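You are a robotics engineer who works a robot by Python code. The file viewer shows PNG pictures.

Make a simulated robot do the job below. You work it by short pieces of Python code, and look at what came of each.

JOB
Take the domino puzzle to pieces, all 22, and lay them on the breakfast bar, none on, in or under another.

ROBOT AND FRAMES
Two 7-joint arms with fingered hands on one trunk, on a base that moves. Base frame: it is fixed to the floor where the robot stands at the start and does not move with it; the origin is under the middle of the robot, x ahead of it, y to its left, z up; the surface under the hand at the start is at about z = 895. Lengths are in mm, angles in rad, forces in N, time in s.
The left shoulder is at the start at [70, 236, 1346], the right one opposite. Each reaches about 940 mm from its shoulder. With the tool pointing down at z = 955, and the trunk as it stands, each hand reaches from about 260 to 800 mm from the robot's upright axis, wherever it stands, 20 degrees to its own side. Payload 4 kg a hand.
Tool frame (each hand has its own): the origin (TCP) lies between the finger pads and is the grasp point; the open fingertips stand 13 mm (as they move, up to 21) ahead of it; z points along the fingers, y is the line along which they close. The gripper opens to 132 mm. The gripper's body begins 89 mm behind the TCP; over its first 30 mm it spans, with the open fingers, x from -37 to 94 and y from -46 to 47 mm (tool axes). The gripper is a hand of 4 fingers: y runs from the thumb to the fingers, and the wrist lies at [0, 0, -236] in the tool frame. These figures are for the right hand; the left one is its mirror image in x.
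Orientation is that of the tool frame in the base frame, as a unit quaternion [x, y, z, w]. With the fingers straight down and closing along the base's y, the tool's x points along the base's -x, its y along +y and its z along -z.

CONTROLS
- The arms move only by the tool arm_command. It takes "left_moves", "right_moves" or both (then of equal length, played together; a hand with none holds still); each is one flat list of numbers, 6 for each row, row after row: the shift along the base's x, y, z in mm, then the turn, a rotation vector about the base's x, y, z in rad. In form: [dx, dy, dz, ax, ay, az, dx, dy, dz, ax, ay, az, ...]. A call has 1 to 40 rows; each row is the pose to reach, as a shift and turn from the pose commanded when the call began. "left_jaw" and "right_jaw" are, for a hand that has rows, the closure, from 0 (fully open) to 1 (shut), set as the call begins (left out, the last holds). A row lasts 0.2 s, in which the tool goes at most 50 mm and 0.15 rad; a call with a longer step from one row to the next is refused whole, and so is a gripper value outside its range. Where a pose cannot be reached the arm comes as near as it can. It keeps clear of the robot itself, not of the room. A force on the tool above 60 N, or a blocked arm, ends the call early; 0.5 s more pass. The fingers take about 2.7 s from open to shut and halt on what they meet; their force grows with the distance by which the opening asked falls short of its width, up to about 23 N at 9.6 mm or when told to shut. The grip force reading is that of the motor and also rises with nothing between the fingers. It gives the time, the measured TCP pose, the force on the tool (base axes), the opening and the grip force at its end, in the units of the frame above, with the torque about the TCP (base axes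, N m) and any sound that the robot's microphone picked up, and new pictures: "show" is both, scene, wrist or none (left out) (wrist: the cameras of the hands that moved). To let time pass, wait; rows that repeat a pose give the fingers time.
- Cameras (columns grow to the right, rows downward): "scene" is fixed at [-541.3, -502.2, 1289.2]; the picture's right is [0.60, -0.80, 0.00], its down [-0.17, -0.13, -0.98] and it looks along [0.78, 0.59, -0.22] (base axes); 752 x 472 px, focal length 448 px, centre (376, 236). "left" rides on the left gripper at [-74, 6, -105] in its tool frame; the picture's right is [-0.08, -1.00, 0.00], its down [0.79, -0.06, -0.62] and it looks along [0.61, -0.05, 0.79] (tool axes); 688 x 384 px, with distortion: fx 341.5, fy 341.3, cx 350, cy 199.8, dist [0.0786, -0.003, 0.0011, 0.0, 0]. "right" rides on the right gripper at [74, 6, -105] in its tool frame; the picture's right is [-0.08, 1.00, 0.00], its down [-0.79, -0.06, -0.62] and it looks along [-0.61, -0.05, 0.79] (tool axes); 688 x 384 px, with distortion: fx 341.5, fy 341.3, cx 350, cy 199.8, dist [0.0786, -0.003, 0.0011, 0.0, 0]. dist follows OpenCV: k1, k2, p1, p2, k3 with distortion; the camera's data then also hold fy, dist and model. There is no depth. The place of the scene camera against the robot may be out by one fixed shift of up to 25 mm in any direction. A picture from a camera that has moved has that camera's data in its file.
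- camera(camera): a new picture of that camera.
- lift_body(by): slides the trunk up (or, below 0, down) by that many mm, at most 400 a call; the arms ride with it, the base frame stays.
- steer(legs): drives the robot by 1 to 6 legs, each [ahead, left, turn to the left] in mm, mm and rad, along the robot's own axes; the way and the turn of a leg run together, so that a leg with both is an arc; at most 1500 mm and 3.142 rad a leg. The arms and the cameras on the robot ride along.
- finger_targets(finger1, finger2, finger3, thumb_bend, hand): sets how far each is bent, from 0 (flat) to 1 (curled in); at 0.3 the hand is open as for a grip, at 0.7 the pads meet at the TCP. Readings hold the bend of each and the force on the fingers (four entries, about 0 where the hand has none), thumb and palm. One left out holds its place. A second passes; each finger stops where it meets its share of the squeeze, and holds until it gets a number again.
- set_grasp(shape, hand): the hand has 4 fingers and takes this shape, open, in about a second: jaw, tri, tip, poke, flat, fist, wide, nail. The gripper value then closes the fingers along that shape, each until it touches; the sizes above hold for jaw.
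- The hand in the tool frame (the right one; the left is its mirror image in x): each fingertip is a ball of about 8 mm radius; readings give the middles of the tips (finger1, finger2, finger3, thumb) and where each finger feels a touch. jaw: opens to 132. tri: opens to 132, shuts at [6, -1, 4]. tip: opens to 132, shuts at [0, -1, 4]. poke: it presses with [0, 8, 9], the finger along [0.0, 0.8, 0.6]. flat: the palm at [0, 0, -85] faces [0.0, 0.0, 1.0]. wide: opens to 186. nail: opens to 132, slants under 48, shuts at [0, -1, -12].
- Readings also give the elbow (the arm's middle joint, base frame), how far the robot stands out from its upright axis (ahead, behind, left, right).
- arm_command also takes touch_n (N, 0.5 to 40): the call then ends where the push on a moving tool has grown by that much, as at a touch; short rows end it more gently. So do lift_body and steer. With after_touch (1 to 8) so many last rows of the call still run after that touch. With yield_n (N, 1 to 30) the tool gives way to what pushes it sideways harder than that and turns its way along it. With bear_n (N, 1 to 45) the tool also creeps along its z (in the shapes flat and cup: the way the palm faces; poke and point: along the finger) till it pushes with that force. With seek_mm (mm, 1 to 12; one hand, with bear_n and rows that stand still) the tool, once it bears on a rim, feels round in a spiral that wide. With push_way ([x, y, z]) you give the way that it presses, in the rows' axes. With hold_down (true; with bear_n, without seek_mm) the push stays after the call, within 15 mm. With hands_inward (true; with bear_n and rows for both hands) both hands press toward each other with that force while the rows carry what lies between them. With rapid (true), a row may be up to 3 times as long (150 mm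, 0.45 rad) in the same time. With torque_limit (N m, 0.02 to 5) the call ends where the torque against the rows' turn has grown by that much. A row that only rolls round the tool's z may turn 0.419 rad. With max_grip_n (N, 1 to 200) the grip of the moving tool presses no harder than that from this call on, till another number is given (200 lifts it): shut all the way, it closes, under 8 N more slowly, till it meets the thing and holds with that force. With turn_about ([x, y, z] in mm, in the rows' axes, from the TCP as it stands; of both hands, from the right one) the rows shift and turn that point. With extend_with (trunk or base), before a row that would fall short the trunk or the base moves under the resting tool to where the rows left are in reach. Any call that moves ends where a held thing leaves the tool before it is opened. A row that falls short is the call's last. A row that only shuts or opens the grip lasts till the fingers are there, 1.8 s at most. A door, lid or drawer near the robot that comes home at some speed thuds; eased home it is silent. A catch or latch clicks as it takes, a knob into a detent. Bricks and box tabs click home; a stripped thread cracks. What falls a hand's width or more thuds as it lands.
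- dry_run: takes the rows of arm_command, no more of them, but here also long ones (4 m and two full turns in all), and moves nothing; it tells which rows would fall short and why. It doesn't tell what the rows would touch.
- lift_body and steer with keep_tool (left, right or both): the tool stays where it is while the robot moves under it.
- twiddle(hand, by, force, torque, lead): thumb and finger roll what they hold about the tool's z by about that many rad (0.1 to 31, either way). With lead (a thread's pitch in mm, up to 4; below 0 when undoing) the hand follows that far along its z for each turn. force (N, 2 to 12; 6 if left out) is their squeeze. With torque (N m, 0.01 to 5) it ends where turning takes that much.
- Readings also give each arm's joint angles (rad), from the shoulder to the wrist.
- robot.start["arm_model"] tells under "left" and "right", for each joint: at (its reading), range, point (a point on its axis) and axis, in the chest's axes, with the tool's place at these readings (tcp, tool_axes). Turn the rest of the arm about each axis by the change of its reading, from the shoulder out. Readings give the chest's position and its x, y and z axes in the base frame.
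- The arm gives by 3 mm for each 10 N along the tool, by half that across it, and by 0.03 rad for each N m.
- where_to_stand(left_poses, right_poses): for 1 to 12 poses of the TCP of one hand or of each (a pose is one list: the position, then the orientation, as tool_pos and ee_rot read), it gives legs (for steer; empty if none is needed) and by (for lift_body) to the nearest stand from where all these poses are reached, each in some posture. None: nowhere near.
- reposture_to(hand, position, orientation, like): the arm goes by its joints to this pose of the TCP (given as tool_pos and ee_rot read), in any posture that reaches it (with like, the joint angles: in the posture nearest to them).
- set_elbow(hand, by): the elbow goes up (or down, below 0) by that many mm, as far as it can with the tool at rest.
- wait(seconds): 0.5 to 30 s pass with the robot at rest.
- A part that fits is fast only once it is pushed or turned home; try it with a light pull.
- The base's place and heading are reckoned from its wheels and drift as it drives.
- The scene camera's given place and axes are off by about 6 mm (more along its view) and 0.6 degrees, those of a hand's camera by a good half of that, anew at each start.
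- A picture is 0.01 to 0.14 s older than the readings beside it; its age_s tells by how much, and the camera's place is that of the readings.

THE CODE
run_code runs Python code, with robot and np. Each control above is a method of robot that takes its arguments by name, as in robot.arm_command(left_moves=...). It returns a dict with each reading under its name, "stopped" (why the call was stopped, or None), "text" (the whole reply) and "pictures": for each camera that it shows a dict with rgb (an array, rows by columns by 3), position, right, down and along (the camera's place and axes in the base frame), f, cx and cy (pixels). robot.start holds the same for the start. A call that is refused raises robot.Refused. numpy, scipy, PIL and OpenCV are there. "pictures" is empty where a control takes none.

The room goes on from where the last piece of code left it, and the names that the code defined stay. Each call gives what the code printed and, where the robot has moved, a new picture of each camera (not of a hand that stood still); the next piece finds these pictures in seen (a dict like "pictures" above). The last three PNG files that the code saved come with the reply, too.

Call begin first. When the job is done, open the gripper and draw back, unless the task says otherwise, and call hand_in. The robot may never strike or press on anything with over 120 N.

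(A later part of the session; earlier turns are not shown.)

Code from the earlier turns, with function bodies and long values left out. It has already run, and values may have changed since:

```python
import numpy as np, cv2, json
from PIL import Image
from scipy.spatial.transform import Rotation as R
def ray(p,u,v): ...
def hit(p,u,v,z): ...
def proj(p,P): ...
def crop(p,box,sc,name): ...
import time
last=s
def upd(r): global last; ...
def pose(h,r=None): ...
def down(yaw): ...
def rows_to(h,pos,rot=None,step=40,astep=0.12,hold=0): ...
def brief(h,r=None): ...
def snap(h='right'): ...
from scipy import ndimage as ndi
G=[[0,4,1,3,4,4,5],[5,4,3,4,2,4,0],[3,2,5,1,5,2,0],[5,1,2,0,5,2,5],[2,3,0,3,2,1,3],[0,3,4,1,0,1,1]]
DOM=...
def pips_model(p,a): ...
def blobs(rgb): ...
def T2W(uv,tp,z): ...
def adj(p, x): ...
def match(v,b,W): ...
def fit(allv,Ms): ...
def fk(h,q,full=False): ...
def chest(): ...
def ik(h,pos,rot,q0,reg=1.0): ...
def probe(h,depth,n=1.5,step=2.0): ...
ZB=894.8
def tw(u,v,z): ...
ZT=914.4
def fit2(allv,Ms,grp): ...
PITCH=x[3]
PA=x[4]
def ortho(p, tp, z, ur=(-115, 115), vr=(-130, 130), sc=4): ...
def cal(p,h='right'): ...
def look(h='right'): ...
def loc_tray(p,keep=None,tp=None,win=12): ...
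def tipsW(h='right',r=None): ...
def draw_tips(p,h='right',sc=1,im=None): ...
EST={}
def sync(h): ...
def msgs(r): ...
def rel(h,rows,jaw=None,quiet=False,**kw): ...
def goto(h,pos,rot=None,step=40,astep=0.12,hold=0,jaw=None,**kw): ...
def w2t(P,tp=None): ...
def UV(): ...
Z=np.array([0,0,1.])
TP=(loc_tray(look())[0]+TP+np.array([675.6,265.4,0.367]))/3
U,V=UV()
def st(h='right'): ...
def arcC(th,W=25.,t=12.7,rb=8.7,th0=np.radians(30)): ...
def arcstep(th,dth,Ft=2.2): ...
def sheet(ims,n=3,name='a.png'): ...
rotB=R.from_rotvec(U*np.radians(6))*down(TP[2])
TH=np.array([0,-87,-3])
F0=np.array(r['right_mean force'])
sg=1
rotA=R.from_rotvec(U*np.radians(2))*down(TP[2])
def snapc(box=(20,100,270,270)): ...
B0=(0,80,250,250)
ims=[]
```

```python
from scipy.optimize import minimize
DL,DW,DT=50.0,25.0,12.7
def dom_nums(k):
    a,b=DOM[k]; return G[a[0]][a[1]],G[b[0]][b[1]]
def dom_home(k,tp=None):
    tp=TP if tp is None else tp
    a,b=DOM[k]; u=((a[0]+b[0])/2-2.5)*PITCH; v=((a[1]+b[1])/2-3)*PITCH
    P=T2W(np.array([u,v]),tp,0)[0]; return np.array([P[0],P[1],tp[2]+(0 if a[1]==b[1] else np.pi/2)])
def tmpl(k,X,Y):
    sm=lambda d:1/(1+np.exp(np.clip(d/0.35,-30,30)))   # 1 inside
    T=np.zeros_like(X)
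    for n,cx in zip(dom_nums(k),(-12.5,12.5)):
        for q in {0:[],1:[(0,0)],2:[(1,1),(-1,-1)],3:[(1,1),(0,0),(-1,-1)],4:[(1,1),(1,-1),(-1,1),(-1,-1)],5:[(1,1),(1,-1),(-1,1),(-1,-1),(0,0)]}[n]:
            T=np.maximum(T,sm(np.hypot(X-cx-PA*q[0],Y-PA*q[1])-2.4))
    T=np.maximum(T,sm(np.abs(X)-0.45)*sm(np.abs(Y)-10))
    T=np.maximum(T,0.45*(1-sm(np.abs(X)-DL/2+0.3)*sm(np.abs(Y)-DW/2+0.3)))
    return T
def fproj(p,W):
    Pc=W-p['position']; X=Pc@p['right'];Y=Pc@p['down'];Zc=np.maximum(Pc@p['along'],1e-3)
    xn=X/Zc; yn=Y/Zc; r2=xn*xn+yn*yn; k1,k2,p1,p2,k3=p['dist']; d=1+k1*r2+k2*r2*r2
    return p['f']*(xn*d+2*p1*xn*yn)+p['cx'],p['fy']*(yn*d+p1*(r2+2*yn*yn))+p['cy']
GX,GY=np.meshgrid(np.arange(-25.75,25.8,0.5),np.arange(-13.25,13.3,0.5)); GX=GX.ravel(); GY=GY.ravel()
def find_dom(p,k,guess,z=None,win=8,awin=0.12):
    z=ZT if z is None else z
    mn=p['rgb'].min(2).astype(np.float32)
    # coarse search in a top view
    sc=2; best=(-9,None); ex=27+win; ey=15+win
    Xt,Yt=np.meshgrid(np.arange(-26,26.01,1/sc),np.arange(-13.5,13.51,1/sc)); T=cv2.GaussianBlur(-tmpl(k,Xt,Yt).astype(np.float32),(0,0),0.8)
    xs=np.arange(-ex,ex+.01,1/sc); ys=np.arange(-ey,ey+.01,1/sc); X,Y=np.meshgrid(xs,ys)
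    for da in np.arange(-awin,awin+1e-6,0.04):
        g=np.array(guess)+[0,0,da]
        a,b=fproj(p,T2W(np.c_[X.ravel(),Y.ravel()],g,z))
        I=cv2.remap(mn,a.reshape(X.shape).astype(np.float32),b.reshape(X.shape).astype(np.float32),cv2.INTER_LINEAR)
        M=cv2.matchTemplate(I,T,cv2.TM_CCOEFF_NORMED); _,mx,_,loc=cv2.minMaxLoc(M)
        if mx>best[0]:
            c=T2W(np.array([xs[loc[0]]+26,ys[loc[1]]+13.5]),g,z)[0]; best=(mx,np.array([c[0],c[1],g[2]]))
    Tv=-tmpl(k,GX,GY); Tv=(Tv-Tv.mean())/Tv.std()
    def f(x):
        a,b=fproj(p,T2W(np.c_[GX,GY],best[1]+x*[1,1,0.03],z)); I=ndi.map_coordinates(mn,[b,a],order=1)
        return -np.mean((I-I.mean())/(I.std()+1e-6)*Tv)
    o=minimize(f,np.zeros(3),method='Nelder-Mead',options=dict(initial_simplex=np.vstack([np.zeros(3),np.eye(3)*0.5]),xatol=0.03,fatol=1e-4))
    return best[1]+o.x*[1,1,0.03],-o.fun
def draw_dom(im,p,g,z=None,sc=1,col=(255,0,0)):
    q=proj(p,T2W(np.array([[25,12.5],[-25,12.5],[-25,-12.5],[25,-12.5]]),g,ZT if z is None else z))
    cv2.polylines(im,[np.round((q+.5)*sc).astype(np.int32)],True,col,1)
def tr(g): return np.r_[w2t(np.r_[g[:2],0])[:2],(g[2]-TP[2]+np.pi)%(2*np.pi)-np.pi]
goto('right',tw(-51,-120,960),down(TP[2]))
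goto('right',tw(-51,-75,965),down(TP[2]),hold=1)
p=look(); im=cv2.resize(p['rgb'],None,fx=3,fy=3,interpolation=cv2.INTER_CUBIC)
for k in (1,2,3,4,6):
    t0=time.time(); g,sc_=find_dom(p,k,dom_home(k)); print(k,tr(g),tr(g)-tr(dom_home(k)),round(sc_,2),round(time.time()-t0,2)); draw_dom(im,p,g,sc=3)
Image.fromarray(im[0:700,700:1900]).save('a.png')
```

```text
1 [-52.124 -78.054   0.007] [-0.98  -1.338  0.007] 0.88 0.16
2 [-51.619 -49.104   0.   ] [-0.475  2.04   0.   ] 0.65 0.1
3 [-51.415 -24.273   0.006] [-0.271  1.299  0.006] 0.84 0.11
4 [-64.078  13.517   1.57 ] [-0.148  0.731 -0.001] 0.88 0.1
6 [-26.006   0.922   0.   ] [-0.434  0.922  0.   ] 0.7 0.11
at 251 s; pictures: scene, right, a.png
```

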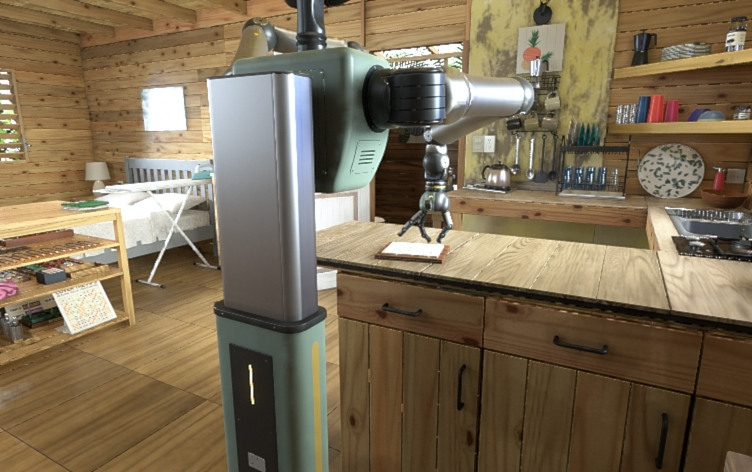

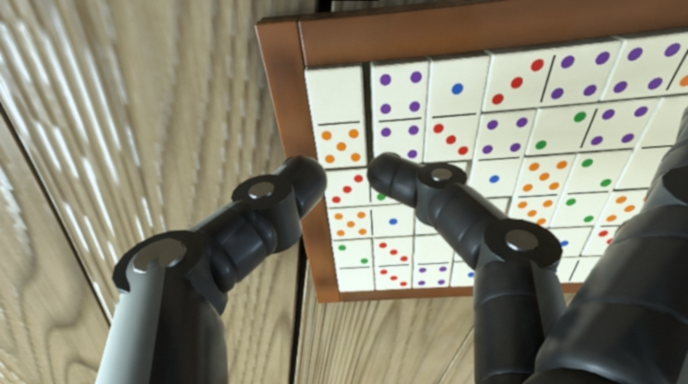

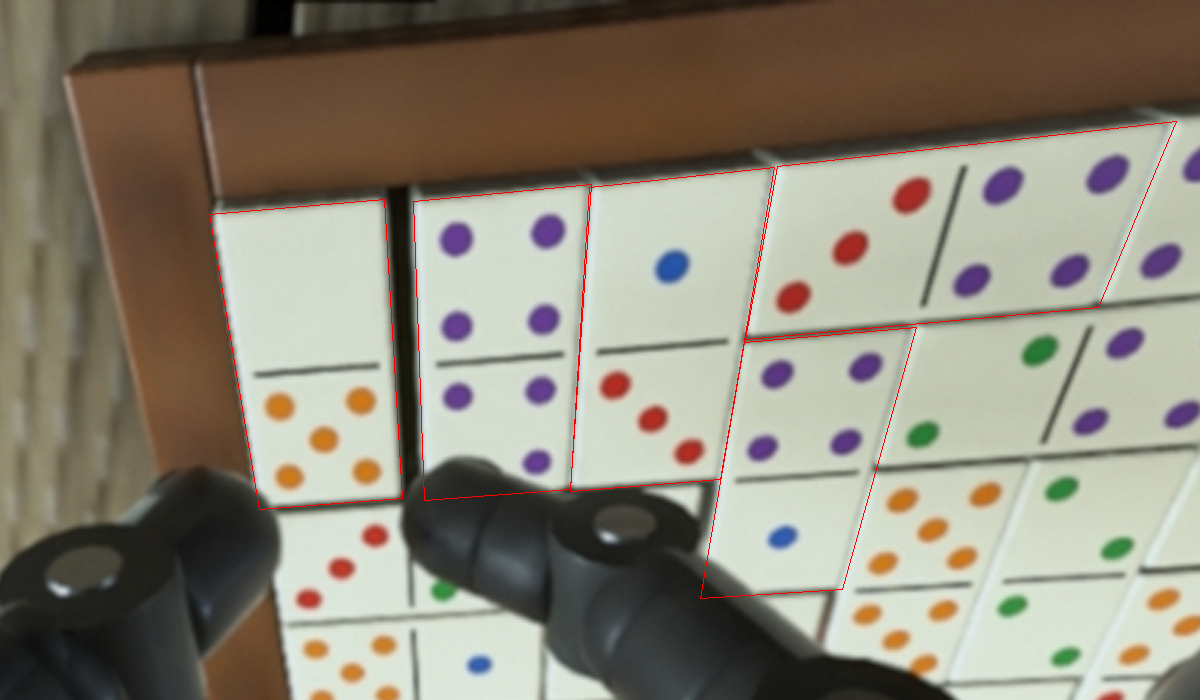

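```python
g1,_=find_dom(p,1,dom_home(1)); g2,_=find_dom(p,2,dom_home(2))
def inTool(P,h='right'):
    p0,Q=pose(h); return Q.inv().apply(np.array(P)-p0)
gap=np.r_[(g1[:2]+g2[:2])/2,ZT]
goto('right',np.r_[gap[:2],ZT+15+5]-V*13,down(TP[2]),step=10,hold=1)
for it in range(4):
    p=look(); g1,s1=find_dom(p,1,g1,win=4,awin=0.04); g3,s3=find_dom(p,3,dom_home(3),win=4,awin=0.04)
    gap=np.r_[g1[:2],ZT]+V*14.4; e=inTool(gap); print(e,s1,tr(g1))
    if abs(e[1]-13)<0.6 and abs(e[0])<1.5: break
    rel('right',[V*(e[1]-13)-U*e[0]]*2)
r=rel('right',[[0,0,-0.7*(i+1)] for i in range(16)],touch_n=1.5); print(r['right_tool_pos'],r['right_finger forces'],r.get('right_touch'))
p=look(); g1,s1=find_dom(p,1,g1,win=4,awin=0.04); print(inTool(np.r_[g1[:2],ZT]+V*14.4),s1)
crop(p,(240,70,480,250),5,'a.png')
```

```text
[-0.153 14.245 20.033] 0.6785077722700229 [-52.494 -77.188   0.006]
[-0.267 14.328 20.033] 0.6760545377454241 [-52.417 -77.199   0.007]
[ 0.729 10.913 20.127] 0.6845979577901925 [-52.721 -77.986   0.01 ]
[-0.652 15.006 20.434] 0.6698403780463854 [-51.329 -77.754   0.007]
["stopped in row 13 (right hand): the force on the tool changed by as much as was asked; the commanded pose now lies on the row's line, as far along as the tool got"]
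[654.5, 178.2, 927.9] [0.1, 0.3, 0.1, 0.1, 0.0, 0.1] None
[ 1.367 12.645 13.532] 0.5870082974734981
at 257 s; pictures: scene, right, a.png
```

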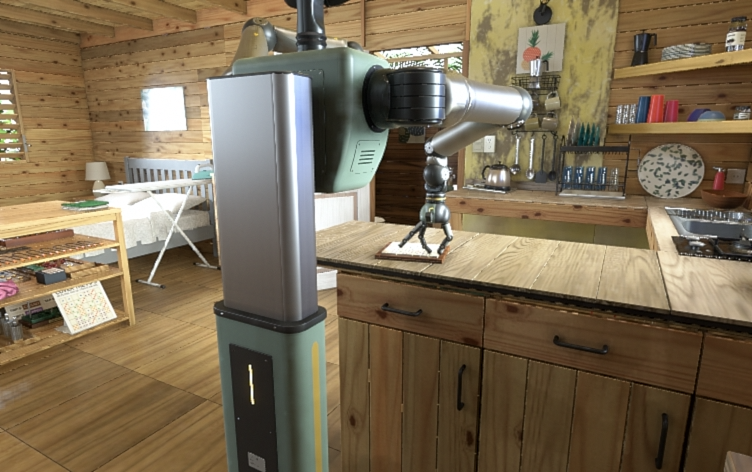

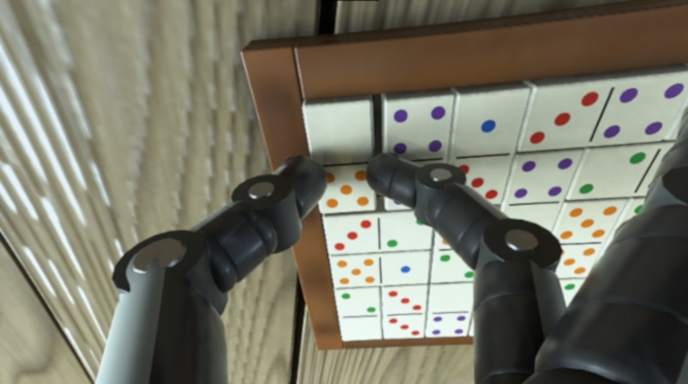

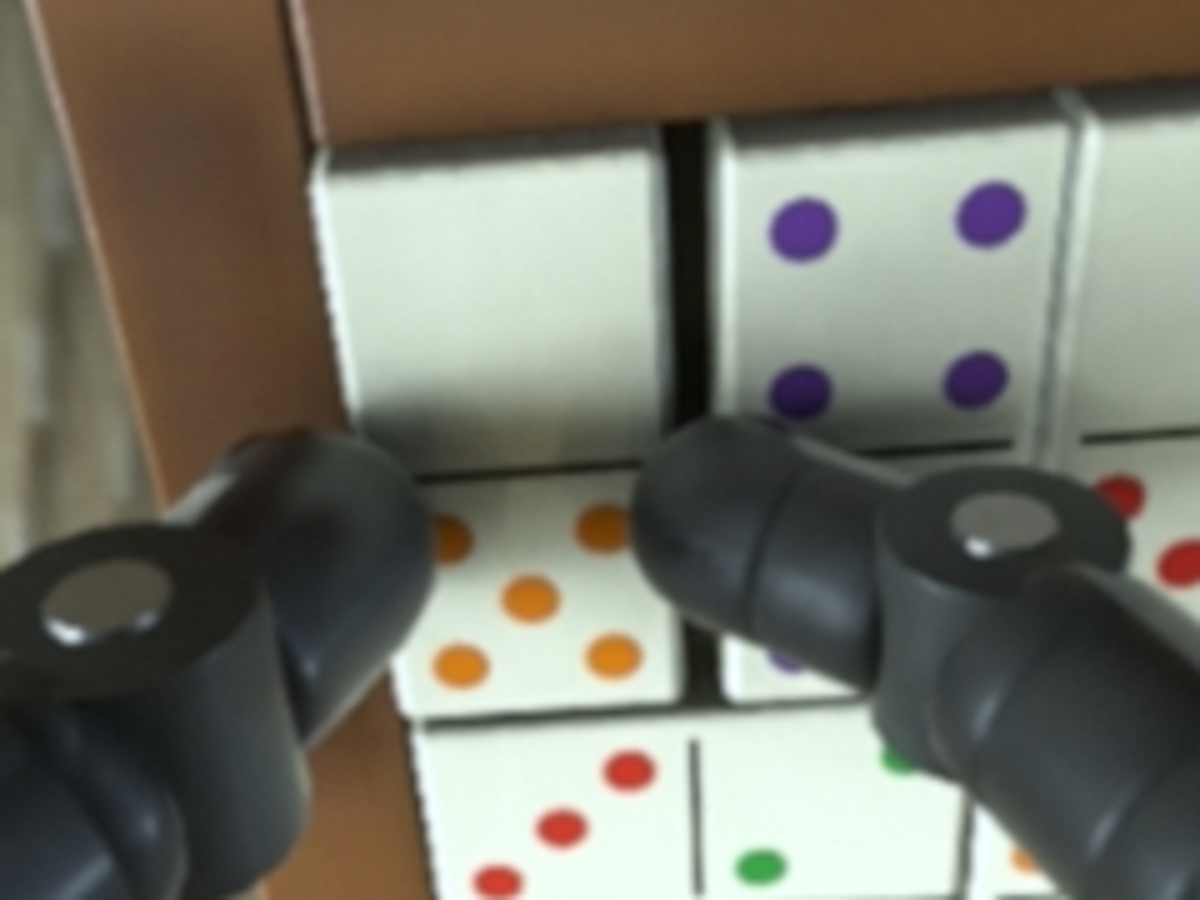

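```python
def sf(h='right'):
    r=last; print('t',r['time'],'tcp',w2t(pose(h)[0]),'w',r[h+'_width'],'g',r[h+'_grip_force'],'ff',r[h+'_finger forces'],'Fm',r.get(h+'_mean force'),'touch',r.get(h+'_touch'),'tips',r[h+'_fingertips'][1],r[h+'_fingertips'][3])
ims=[]; B1=(240,70,480,250)
rel('right',[[0,0,0]]*4,bear_n=2); sf(); snapc(B1)
rel('right',[[0,0,0]]*8,bear_n=2,jaw=1.0,max_grip_n=4); sf(); snapc(B1)
rel('right',[Z*1.5*(i+1) for i in range(4)]); sf(); snapc(B1)
sheet([cv2.resize(i,None,fx=1.5,fy=1.5) for i in ims],2)
```

```text
t 258.3 tcp [-51.6   -74.467 928.   ] w 13.9 g 0.1 ff [0.0, 2.2, 0.0, 0.0, 0.2, 0.0] Fm [0.09, -0.12, 1.48] touch [None, [-0.2, 16.0, 11.6], None, None] tips [0.4, 13.9, 5.5] [0.0, -17.5, 4.2]
t 260.3 tcp [-52.821 -76.247 928.   ] w 5.0 g 4.2 ff [0.1, 4.8, 0.0, 0.0, 5.2, 0.1] Fm [-0.12, 0.36, 2.66] touch [None, [-0.1, 11.8, 14.7], None, [1.2, -13.4, 14.0]] tips [-0.4, 12.5, 6.3] [0.0, -11.5, 4.2]
t 261.4 tcp [-51.463 -74.948 934.7  ] w 4.4 g 4.2 ff [0.1, 4.2, 0.0, 0.1, 4.2, 0.0] Fm None touch [None, [1.5, 11.1, 13.9], None, [1.3, -13.0, 14.5]] tips [-0.2, 12.1, 5.9] [0.0, -11.5, 4.2]
at 261 s; pictures: scene, right, a.png
```

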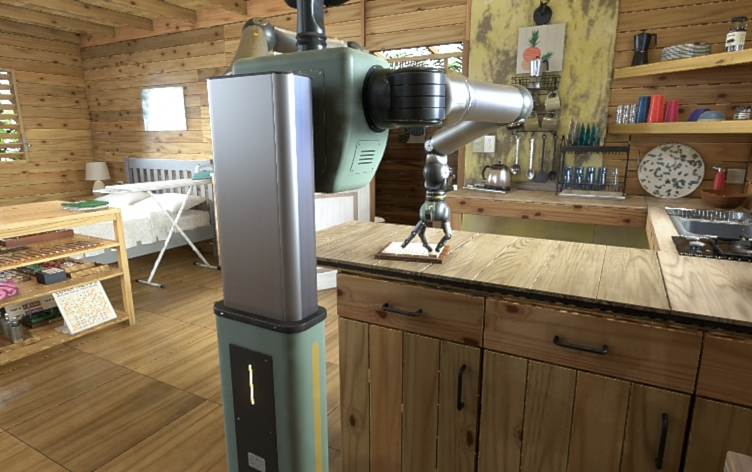

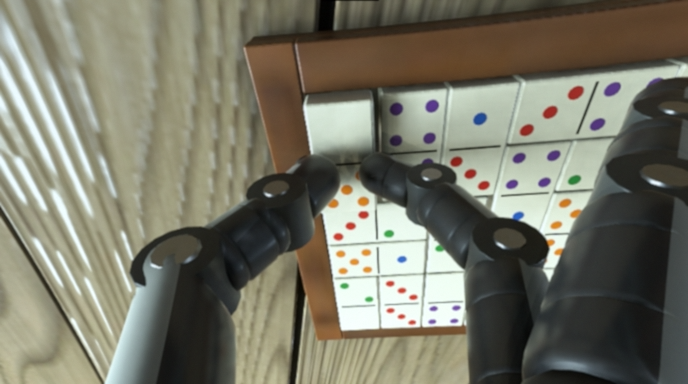

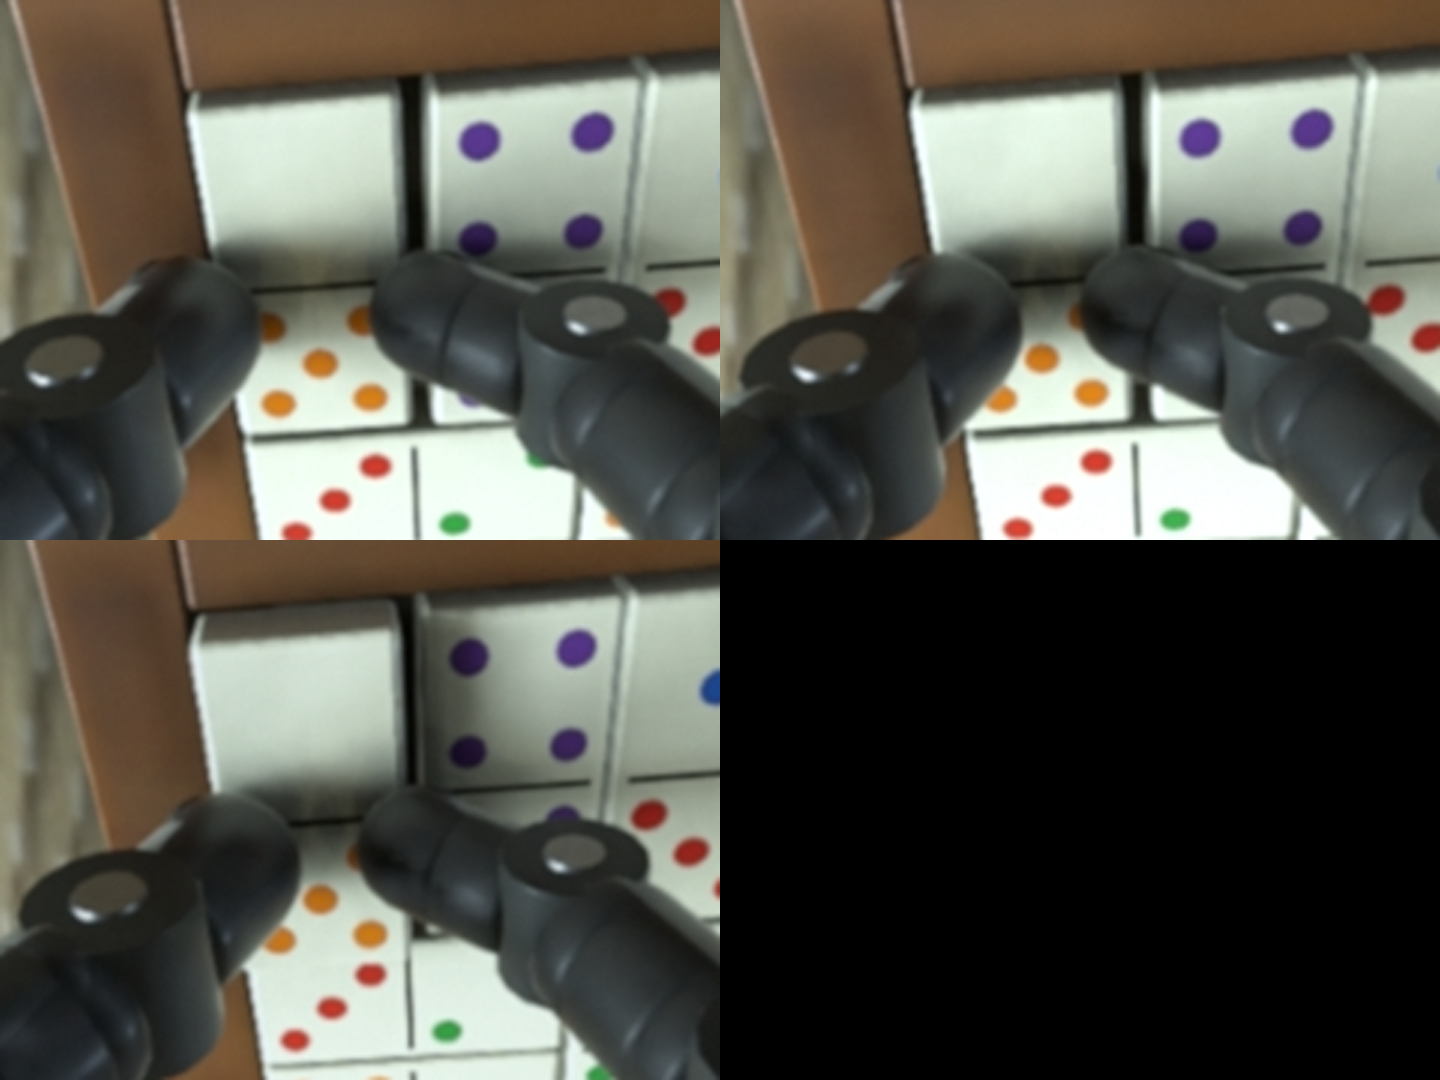

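```python
rel('right',[Z*3*(i+1) for i in range(9)]); sf()
BP=np.array([543.,-21.,0.138])
def bw(a,b,z): return T2W(np.array([a,b]),BP,z)[0]
for a in (75,140,205,270):
    row=[]
    for b in (10,-46,-102,-158,-214,-270):
        q,e=ik('right',bw(a,b,915),down(0.138),last['right_joint angles']); row.append((round(float(e),1),round(float(q[3]),2)))
    print(a,row)
p=look(); crop(p,(240,70,480,250),4,'a.png')
```

```text
t 263.5 tcp [-53.603 -74.66  961.6  ] w 4.4 g 4.4 ff [0.0, 4.2, 0.0, 0.0, 4.3, 0.0] Fm None touch [None, [0.6, 10.4, 15.3], None, [0.4, -13.3, 14.7]] tips [-0.2, 12.1, 5.9] [0.0, -11.5, 4.2]
75 [(0.0, 1.92), (0.0, 1.89), (0.0, 1.83), (0.0, 1.73), (0.0, 1.61), (0.0, 1.46)]
140 [(0.0, 1.67), (0.0, 1.64), (0.0, 1.58), (0.0, 1.49), (0.0, 1.37), (0.0, 1.21)]
205 [(0.0, 1.38), (0.0, 1.35), (0.0, 1.28), (0.0, 1.19), (0.0, 1.05), (0.0, 0.87)]
270 [(0.0, 1.0), (0.0, 0.97), (0.0, 0.89), (0.0, 0.79), (0.0, 0.63), (9.0, 0.29)]
at 264 s; pictures: scene, right, a.png
```

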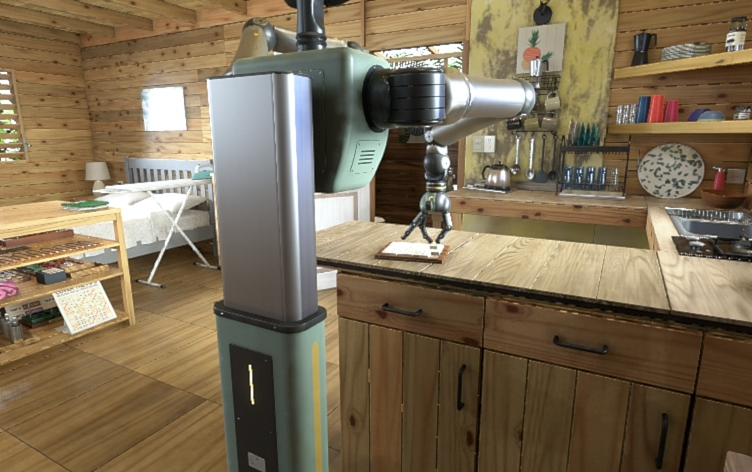

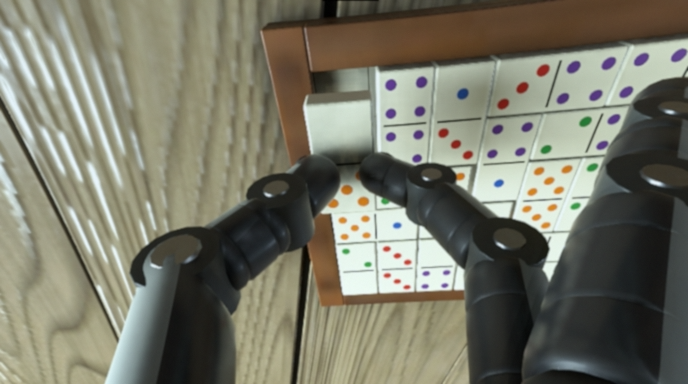

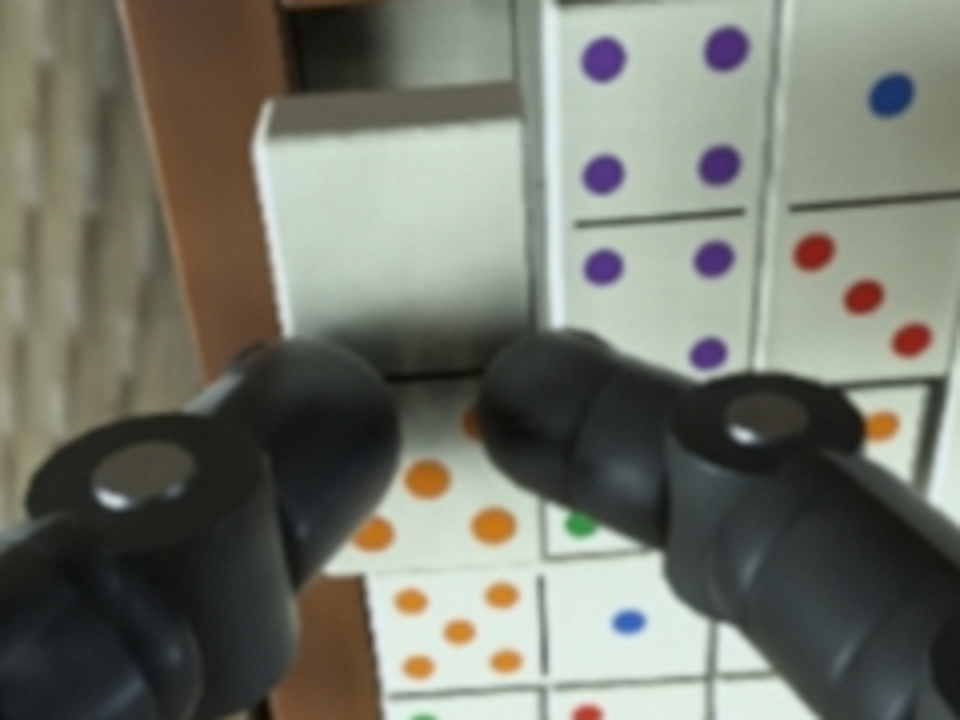

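```python
def glide(h,pos,rot=None,step=30,astep=0.11,**kw):
    p0,r0=EST[h]; d=np.array(pos,float)-p0
    a=np.zeros(3) if rot is None else (rot*r0.inv()).as_rotvec()
    n=int(min(40,max(2,np.ceil(1.5*np.linalg.norm(d)/step),np.ceil(1.5*np.linalg.norm(a)/astep))))
    ss=[(lambda t:t*t*(3-2*t))(i/n) for i in range(1,n+1)]
    return rel(h,[np.r_[d*t,a*t] for t in ss],**kw)
SLOTS=[(a,b) for b in (-270,-214,-158,-102,-46,10) for a in (75,140,205,270) if (a,b) not in [(270,-270),(270,-214),(205,-270)]]
print(len(SLOTS)); PLACED={}
a,b=SLOTS[0]
glide('right',bw(a,b,955),down(BP[2])); sf()
goto('right',bw(a,b,ZB+DT+13+6),down(BP[2]),step=8,hold=1); sf()
r=rel('right',[[0,0,-0.8*(i+1)] for i in range(16)],touch_n=1.5); sf()
p=look(); crop(p,(240,70,480,250),4,'a.png')
```

```text
21
t 269.2 tcp [-213.689 -501.762  955.5  ] w 4.4 g 4.2 ff [0.1, 4.1, 0.0, 0.1, 4.1, 0.0] Fm None touch [None, [0.6, 10.3, 15.3], None, [0.9, -13.2, 14.7]] tips [-0.2, 12.1, 5.9] [0.0, -11.5, 4.2]
t 270.4 tcp [-212.885 -500.785  925.2  ] w 4.4 g 4.3 ff [0.0, 4.1, 0.0, 0.0, 4.2, 0.1] Fm None touch [None, [1.6, 10.5, 15.9], None, [0.7, -14.4, 14.5]] tips [-0.2, 12.1, 5.9] [0.0, -11.5, 4.2]
["stopped in row 9 (right hand): the force on the tool changed by as much as was asked; the commanded pose now lies on the row's line, as far along as the tool got"]
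t 272.6 tcp [-213.151 -501.755  920.5  ] w 4.3 g 3.5 ff [0.1, 4.6, 0.1, 0.1, 4.2, 0.0] Fm None touch [None, [0.0, 11.3, 13.0], None, [0.9, -13.5, 14.3]] tips [-0.2, 12.1, 5.9] [0.0, -11.5, 4.2]
at 273 s; pictures: scene, right, a.png
```

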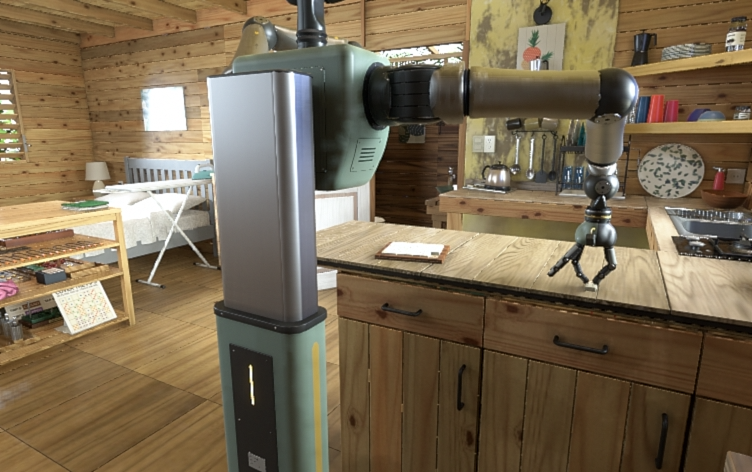

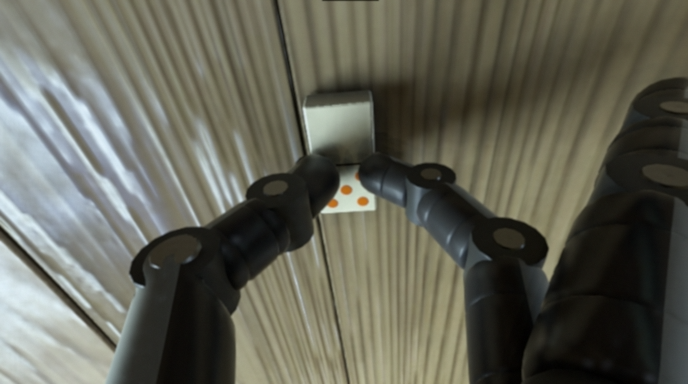

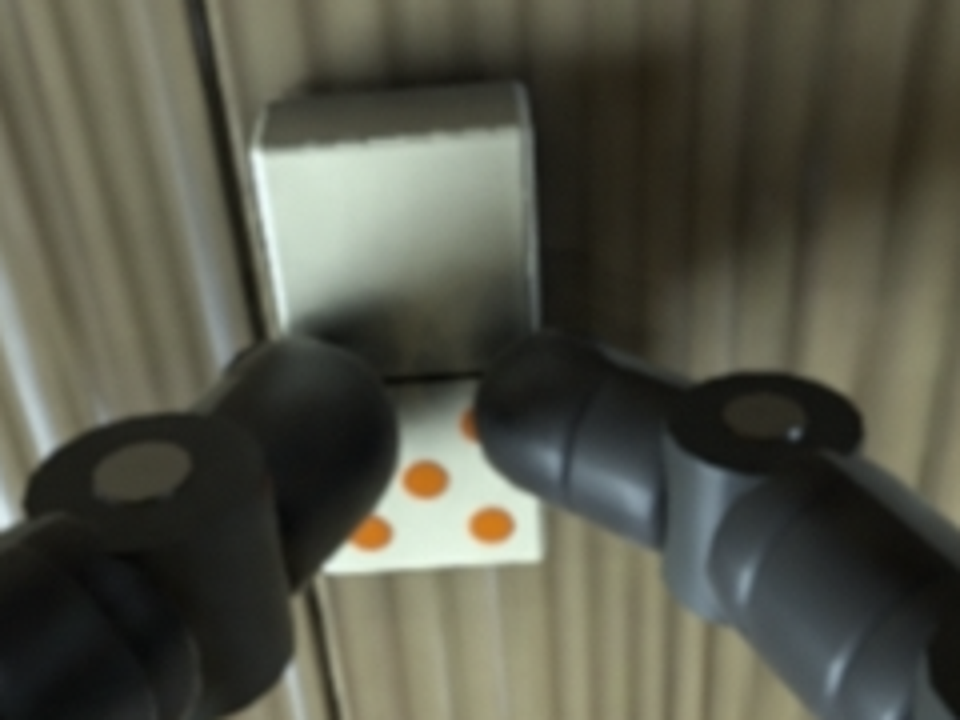

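```python
rel('right',[[0,0,0.5]]*3,jaw=0.87); sf()
rel('right',[Z*8,Z*22,Z*40])
p=look(); g,s1=find_dom(p,1,np.r_[bw(a,b,0)[:2],BP[2]],z=ZB+12.3); print(g,s1,bw(a,b,0)); PLACED[1]=g
crop(p,(200,0,520,250),3,'b.png')
glide('right',tw(-30,-60,975),down(TP[2]),step=45)
p=look(); crop(p,(200,0,520,250),4,'a.png')
```

```text
t 273.9 tcp [-213.675 -501.446  921.2  ] w 16.2 g 0.1 ff [0.0, 0.1, 0.0, 0.0, 0.0, 0.0] Fm [-0.29, -0.06, 0.23] touch None tips [0.0, 16.3, 5.0] [-0.6, -18.4, 3.7]
[ 655.492 -280.618    0.145] 0.919468798039236 [ 654.429 -278.116    0.   ]
at 279 s; pictures: scene, right, b.png, a.png
```

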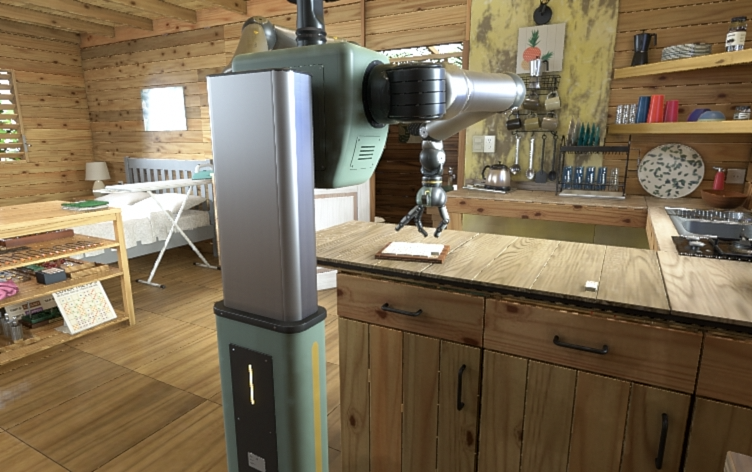

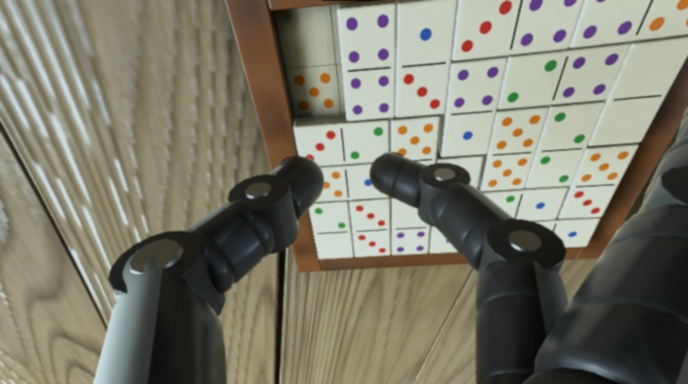

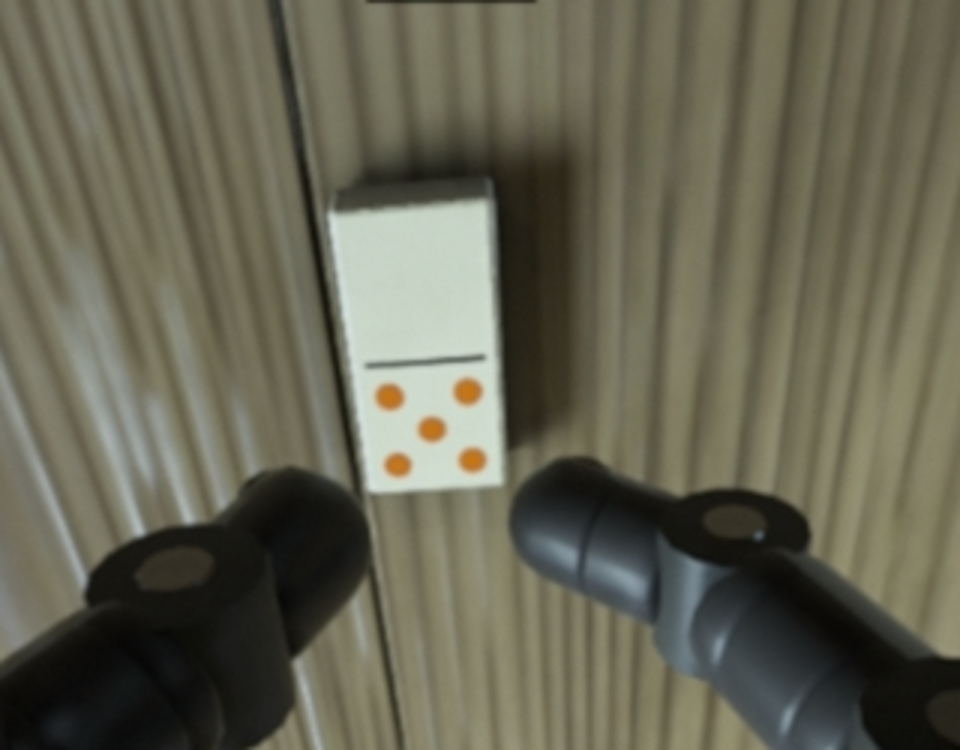

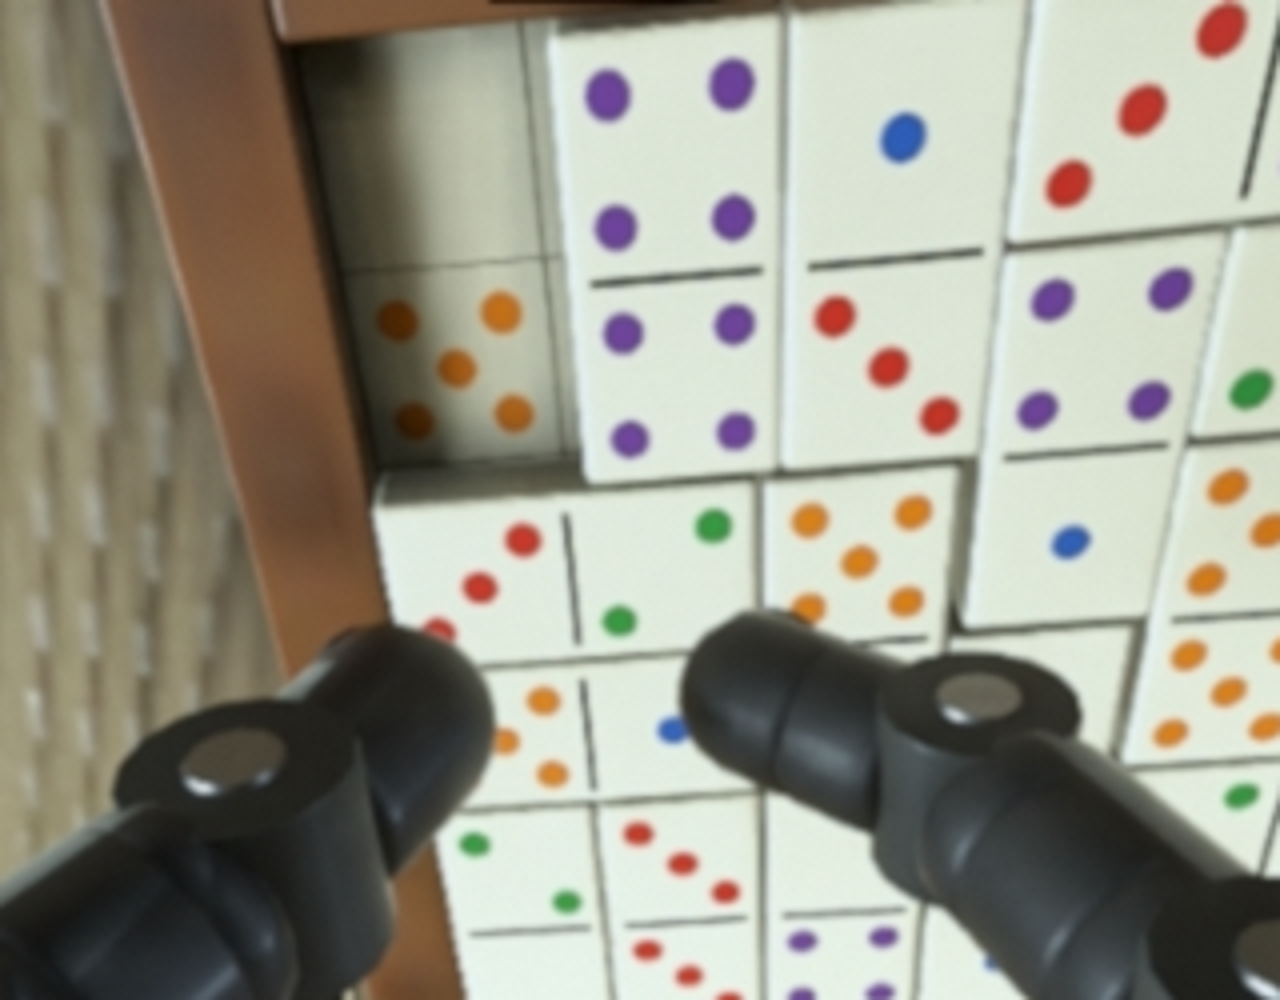

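```python
POS={k:dom_home(k) for k in DOM if k!=1}
def axes(g): return np.array([np.cos(g[2]),np.sin(g[2]),0]),np.array([-np.sin(g[2]),np.cos(g[2]),0])
def P3(g,z): return np.array([g[0],g[1],z])
def see(k,win=8,awin=0.12,show=None):
    p=look(); g,sc_=find_dom(p,k,POS[k],win=win,awin=awin)
    if show is not None:
        im=cv2.resize(p['rgb'],None,fx=2,fy=2,interpolation=cv2.INTER_CUBIC); draw_dom(im,p,g,sc=2); show.append(im[40:500,420:980])
    return g,sc_
ims=[]
goto('right',P3(POS[2],968),down(TP[2]),jaw=0.98,hold=2)
g,sc_=see(2,show=ims); print(tr(g),sc_); POS[2]=g; sf()
goto('right',P3(g,ZT+15+5)+V*2,down(TP[2]),step=12,hold=1)
r=rel('right',[[0,0,-1*(i+1)] for i in range(14)],touch_n=1.5,quiet=True); sf()
r=rel('right',[-V*2.4*(i+1) for i in range(6)],bear_n=2.5); sf()
rel('right',[Z*10,Z*38])
POS[2]=g-np.r_[V[:2]*7,0]
g,sc_=see(2,win=10,show=ims); print(tr(g),sc_); POS[2]=g
sheet(ims,2)
```

```text
[-51.995 -47.992   0.002] 0.7078562388391549
t 280.3 tcp [-52.219 -51.298 968.   ] w 3.7 g 0.1 ff [0.0, 0.1, 0.1, 0.1, 0.0, 0.0] Fm [-0.09, 0.0, 0.18] touch None tips [0.3, 7.1, 3.6] [0.1, -8.4, 3.3]
t 283.2 tcp [-50.223 -46.388 929.4  ] w 2.3 g 0.0 ff [0.0, 0.1, 0.0, 0.1, 0.1, 0.0] Fm None touch None tips [-0.7, 9.0, 5.7] [0.0, -10.9, 4.4]
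t 284.8 tcp [-51.123 -59.864 930.6  ] w 2.1 g 0.2 ff [0.0, 2.1, 0.0, 0.0, 0.0, 0.0] Fm None touch [None, [-0.7, 8.4, 14.9], None, None] tips [-0.7, 9.0, 5.7] [0.0, -10.9, 4.4]
[-49.445 -52.406   0.   ] 0.7172167447009179
at 286 s; pictures: scene, right, a.png
```

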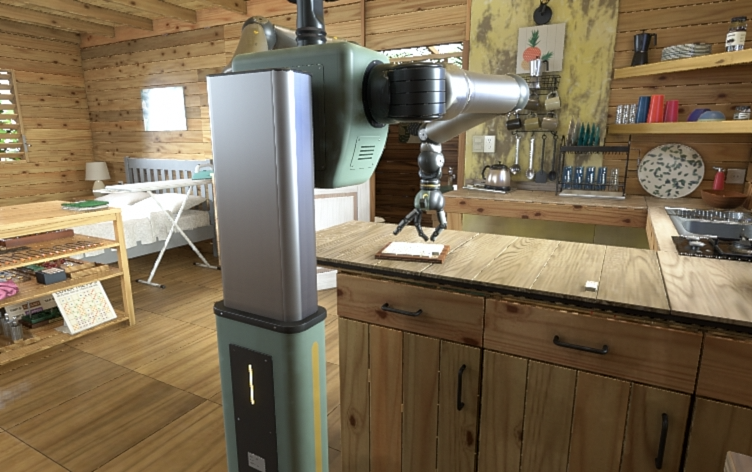

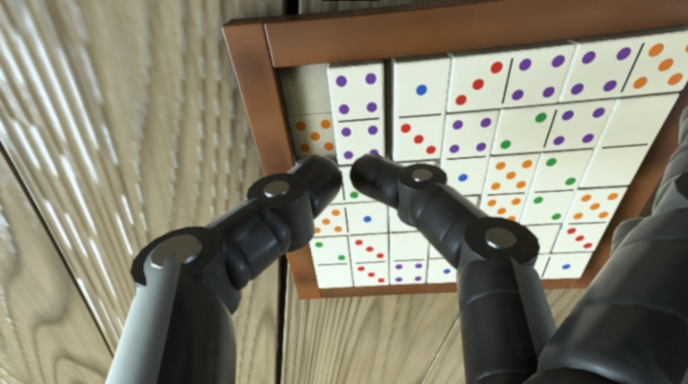

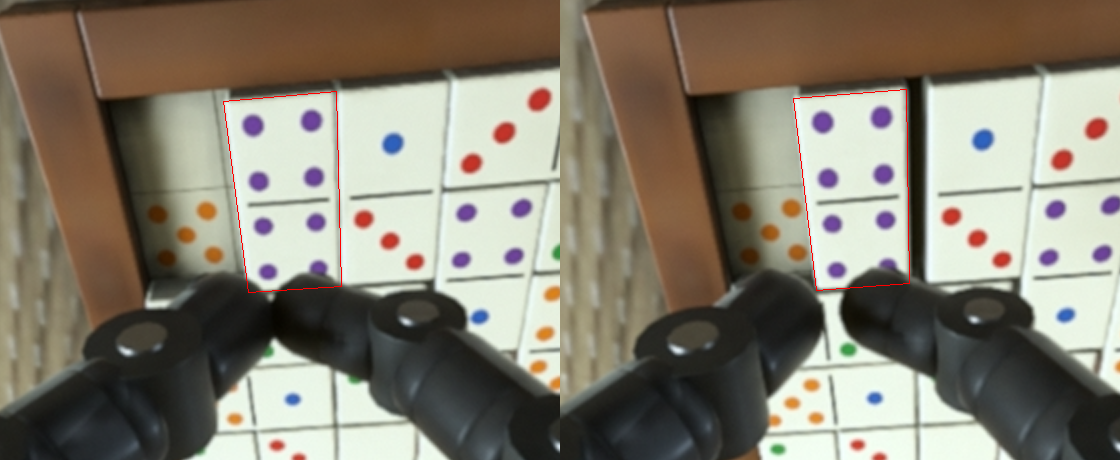

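```python
def wrap(a): return (a+np.pi)%(2*np.pi)-np.pi
ZD=ZB+12.3
class Fail(Exception): pass
def hand_yaw(g,mode,want):
    y=g[2]+(0 if mode=='w' else np.pi/2)
    return want+((y-want+np.pi/2)%np.pi-np.pi/2)
HELD={}
def pick(k,want,mode='w',fgap=None,show=None,zt=None,win=8,awin=0.12):
    zt=ZT if zt is None else zt
    half=12.4 if mode=='w' else 25.2
    jaw=0.885 if mode=='w' else 0.715
    mid=-2.6   # middle between the nail tips, tool y
    hy=hand_yaw(POS[k],mode,want)
    if last['right_shape']!='tip':
        upd(robot.set_grasp(shape='tip',hand='right'))
    glide('right',P3(POS[k],zt+52),down(hy),step=45,astep=0.14,jaw=jaw,max_grip_n=4.5)
    for i in range(4):
        if abs(last['right_width']-132*(1-jaw))<2: break
        rel('right',[[0,0,0]]*3,jaw=jaw)
    p=look(); g,s1=find_dom(p,k,POS[k],z=zt,win=win,awin=awin)
    if s1<0.55: raise Fail(f'domino {k} not found {s1:.2f}')
    POS[k]=g; hy=hand_yaw(g,mode,hy); Q=down(hy); Yh=Q.apply([0,1,0]); Xh=Q.apply([1,0,0])
    ty=mid if fgap is None else 13.2-half-fgap/2   # wanted tool y of the domino's middle
    for attempt in range(3):
        goto('right',P3(g,zt+15+5)-Yh*ty,Q,step=14,hold=1)
        for it in range(3):
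            p=look(); g_,s2=find_dom(p,k,g,z=zt,win=3,awin=0.04)
            if s2>0.45: g=g_
            e=inTool(P3(g,zt))-[0,ty,0]
            if abs(e[1])<1.4 and abs(e[0])<2: break
            rel('right',[(Yh*e[1]+Xh*e[0])*0.6]*2)
        r=rel('right',[[0,0,-0.7*(i+1)] for i in range(14)],touch_n=1.5,quiet=True)
        z=pose('right')[0][2]-zt
        p=look(); g_,s2=find_dom(p,k,g,z=zt,win=3,awin=0.04); e=inTool(P3(g_,zt))-[0,ty,0]
        print(f' {k}: found {tr(g)} s={s1:.2f}; down stop={bool(r["stopped"])} z={z:.1f} e={e[:2]} w={last["right_width"]} ff={last["right_finger forces"]}')
        if z<14.3 and abs(e[1])<2.8: break
        rel('right',[Z*6]*2)
    else: raise Fail('nails do not get down')
    rel('right',[[0,0,0]]*8,bear_n=2,jaw=1.0,max_grip_n=4.5)
    ff=last['right_finger forces']; print('   shut w',last['right_width'],'ff',ff,'z',round(pose('right')[0][2]-zt,1),last.get('right_touch'))
    if show is not None: show.append(cv2.resize(look()['rgb'][60:260,230:480],None,fx=2,fy=2,interpolation=cv2.INTER_CUBIC))
    w0=4.5 if mode=='w' else 27.5
    if not (w0-2.5<last['right_width']<w0+4) : raise Fail('width wrong')
    rel('right',[Z*d for d in (1,2.5,4.5,7,10,14,18,23,28,31,32)])
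    p=look(); P,Qh=pose('right'); zz=P[2]-13
    gg,s3=find_dom(p,k,np.r_[(P+Qh.apply([0,-1.2,0]))[:2],g[2]],z=zz,win=4,awin=0.08)
    print('   lifted w',last['right_width'],'ff',last['right_finger forces'],'in hand',inTool(P3(gg,zz)),round(s3,2))
    if show is not None: show.append(cv2.resize(p['rgb'][60:260,230:480],None,fx=2,fy=2,interpolation=cv2.INTER_CUBIC))
    if not (w0-2.5<last['right_width']<w0+4) or min(last['right_finger forces'][1],last['right_finger forces'][4])<2: raise Fail('not held')
    HELD.update(k=k,mode=mode,dyaw=wrap(g[2]-hy),hy=hy)
def place(show=None):
    k=HELD['k']; a,b=SLOTS[len(PLACED)]
    hy=BP[2] if HELD['mode']=='w' else BP[2]+(np.pi/2 if HELD['hy']>BP[2] else -np.pi/2)
    Q=down(hy); off=Q.apply([0,1.2,0])
    r=glide('right',bw(a,b,957)+off,Q,step=32)
    if r['stopped'] or r['extra'] or min(r['right_finger forces'][1],r['right_finger forces'][4])<2 or r['right_width']<2: raise Fail('carry')
    goto('right',bw(a,b,ZD+13+6)+off,Q,step=8,hold=1)
    r=rel('right',[[0,0,-0.8*(i+1)] for i in range(16)],touch_n=1.5,quiet=True); z=pose('right')[0][2]
    if not r['stopped'] or z>ZD+13+2.5:
        r=rel('right',[[0,0,-0.8*(i+1)] for i in range(6)],touch_n=1.5,quiet=True); z=pose('right')[0][2]
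        if not r['stopped'] or z>ZD+13+3: raise Fail(f'set down {z}')
    rel('right',[[0,0,0.5]]*3,jaw=0.87 if HELD['mode']=='w' else 0.69)
    rel('right',[Z*6,Z*20,Z*40])
    p=look(); g,s1=find_dom(p,k,np.r_[bw(a,b,0)[:2],hy+HELD['dyaw']],z=ZD)
    print(f'   placed {k} z={z} at',w2t(P3(g,0),BP)[:2],round(wrap(g[2]-BP[2]),2),round(s1,2))
    if show is not None: show.append(cv2.resize(p['rgb'][20:220,230:480],None,fx=2,fy=2,interpolation=cv2.INTER_CUBIC))
    PLACED[k]=g; del POS[k]; HELD.clear()
    if s1<0.6: raise Fail('not seen on the bar')
ims=[]
try:
    pick(2,TP[2],fgap=4.4,show=ims); place(ims)
finally:
    if ims: sheet(ims)
```

```text
2: found [-50.635 -52.871   0.003] s=0.89; down stop=True z=12.3 e=[1.945 0.833] w=13.6 ff=[0.0, 1.1, 0.0, 0.1, 0.0, 0.1]
   shut w 5.0 ff [0.0, 5.2, 0.0, 0.0, 5.9, 0.0] z 13.1 [None, [0.0, 10.8, 13.8], None, [0.2, -13.6, 14.3]]
   lifted w 4.6 ff [0.0, 4.4, 0.0, 0.0, 4.6, 0.1] in hand [ 1.721  0.479 13.012] 0.38
   placed 2 z=919.8 at [ 137.677 -270.859] -0.01 0.87
at 308 s; pictures: scene, right, a.png
```

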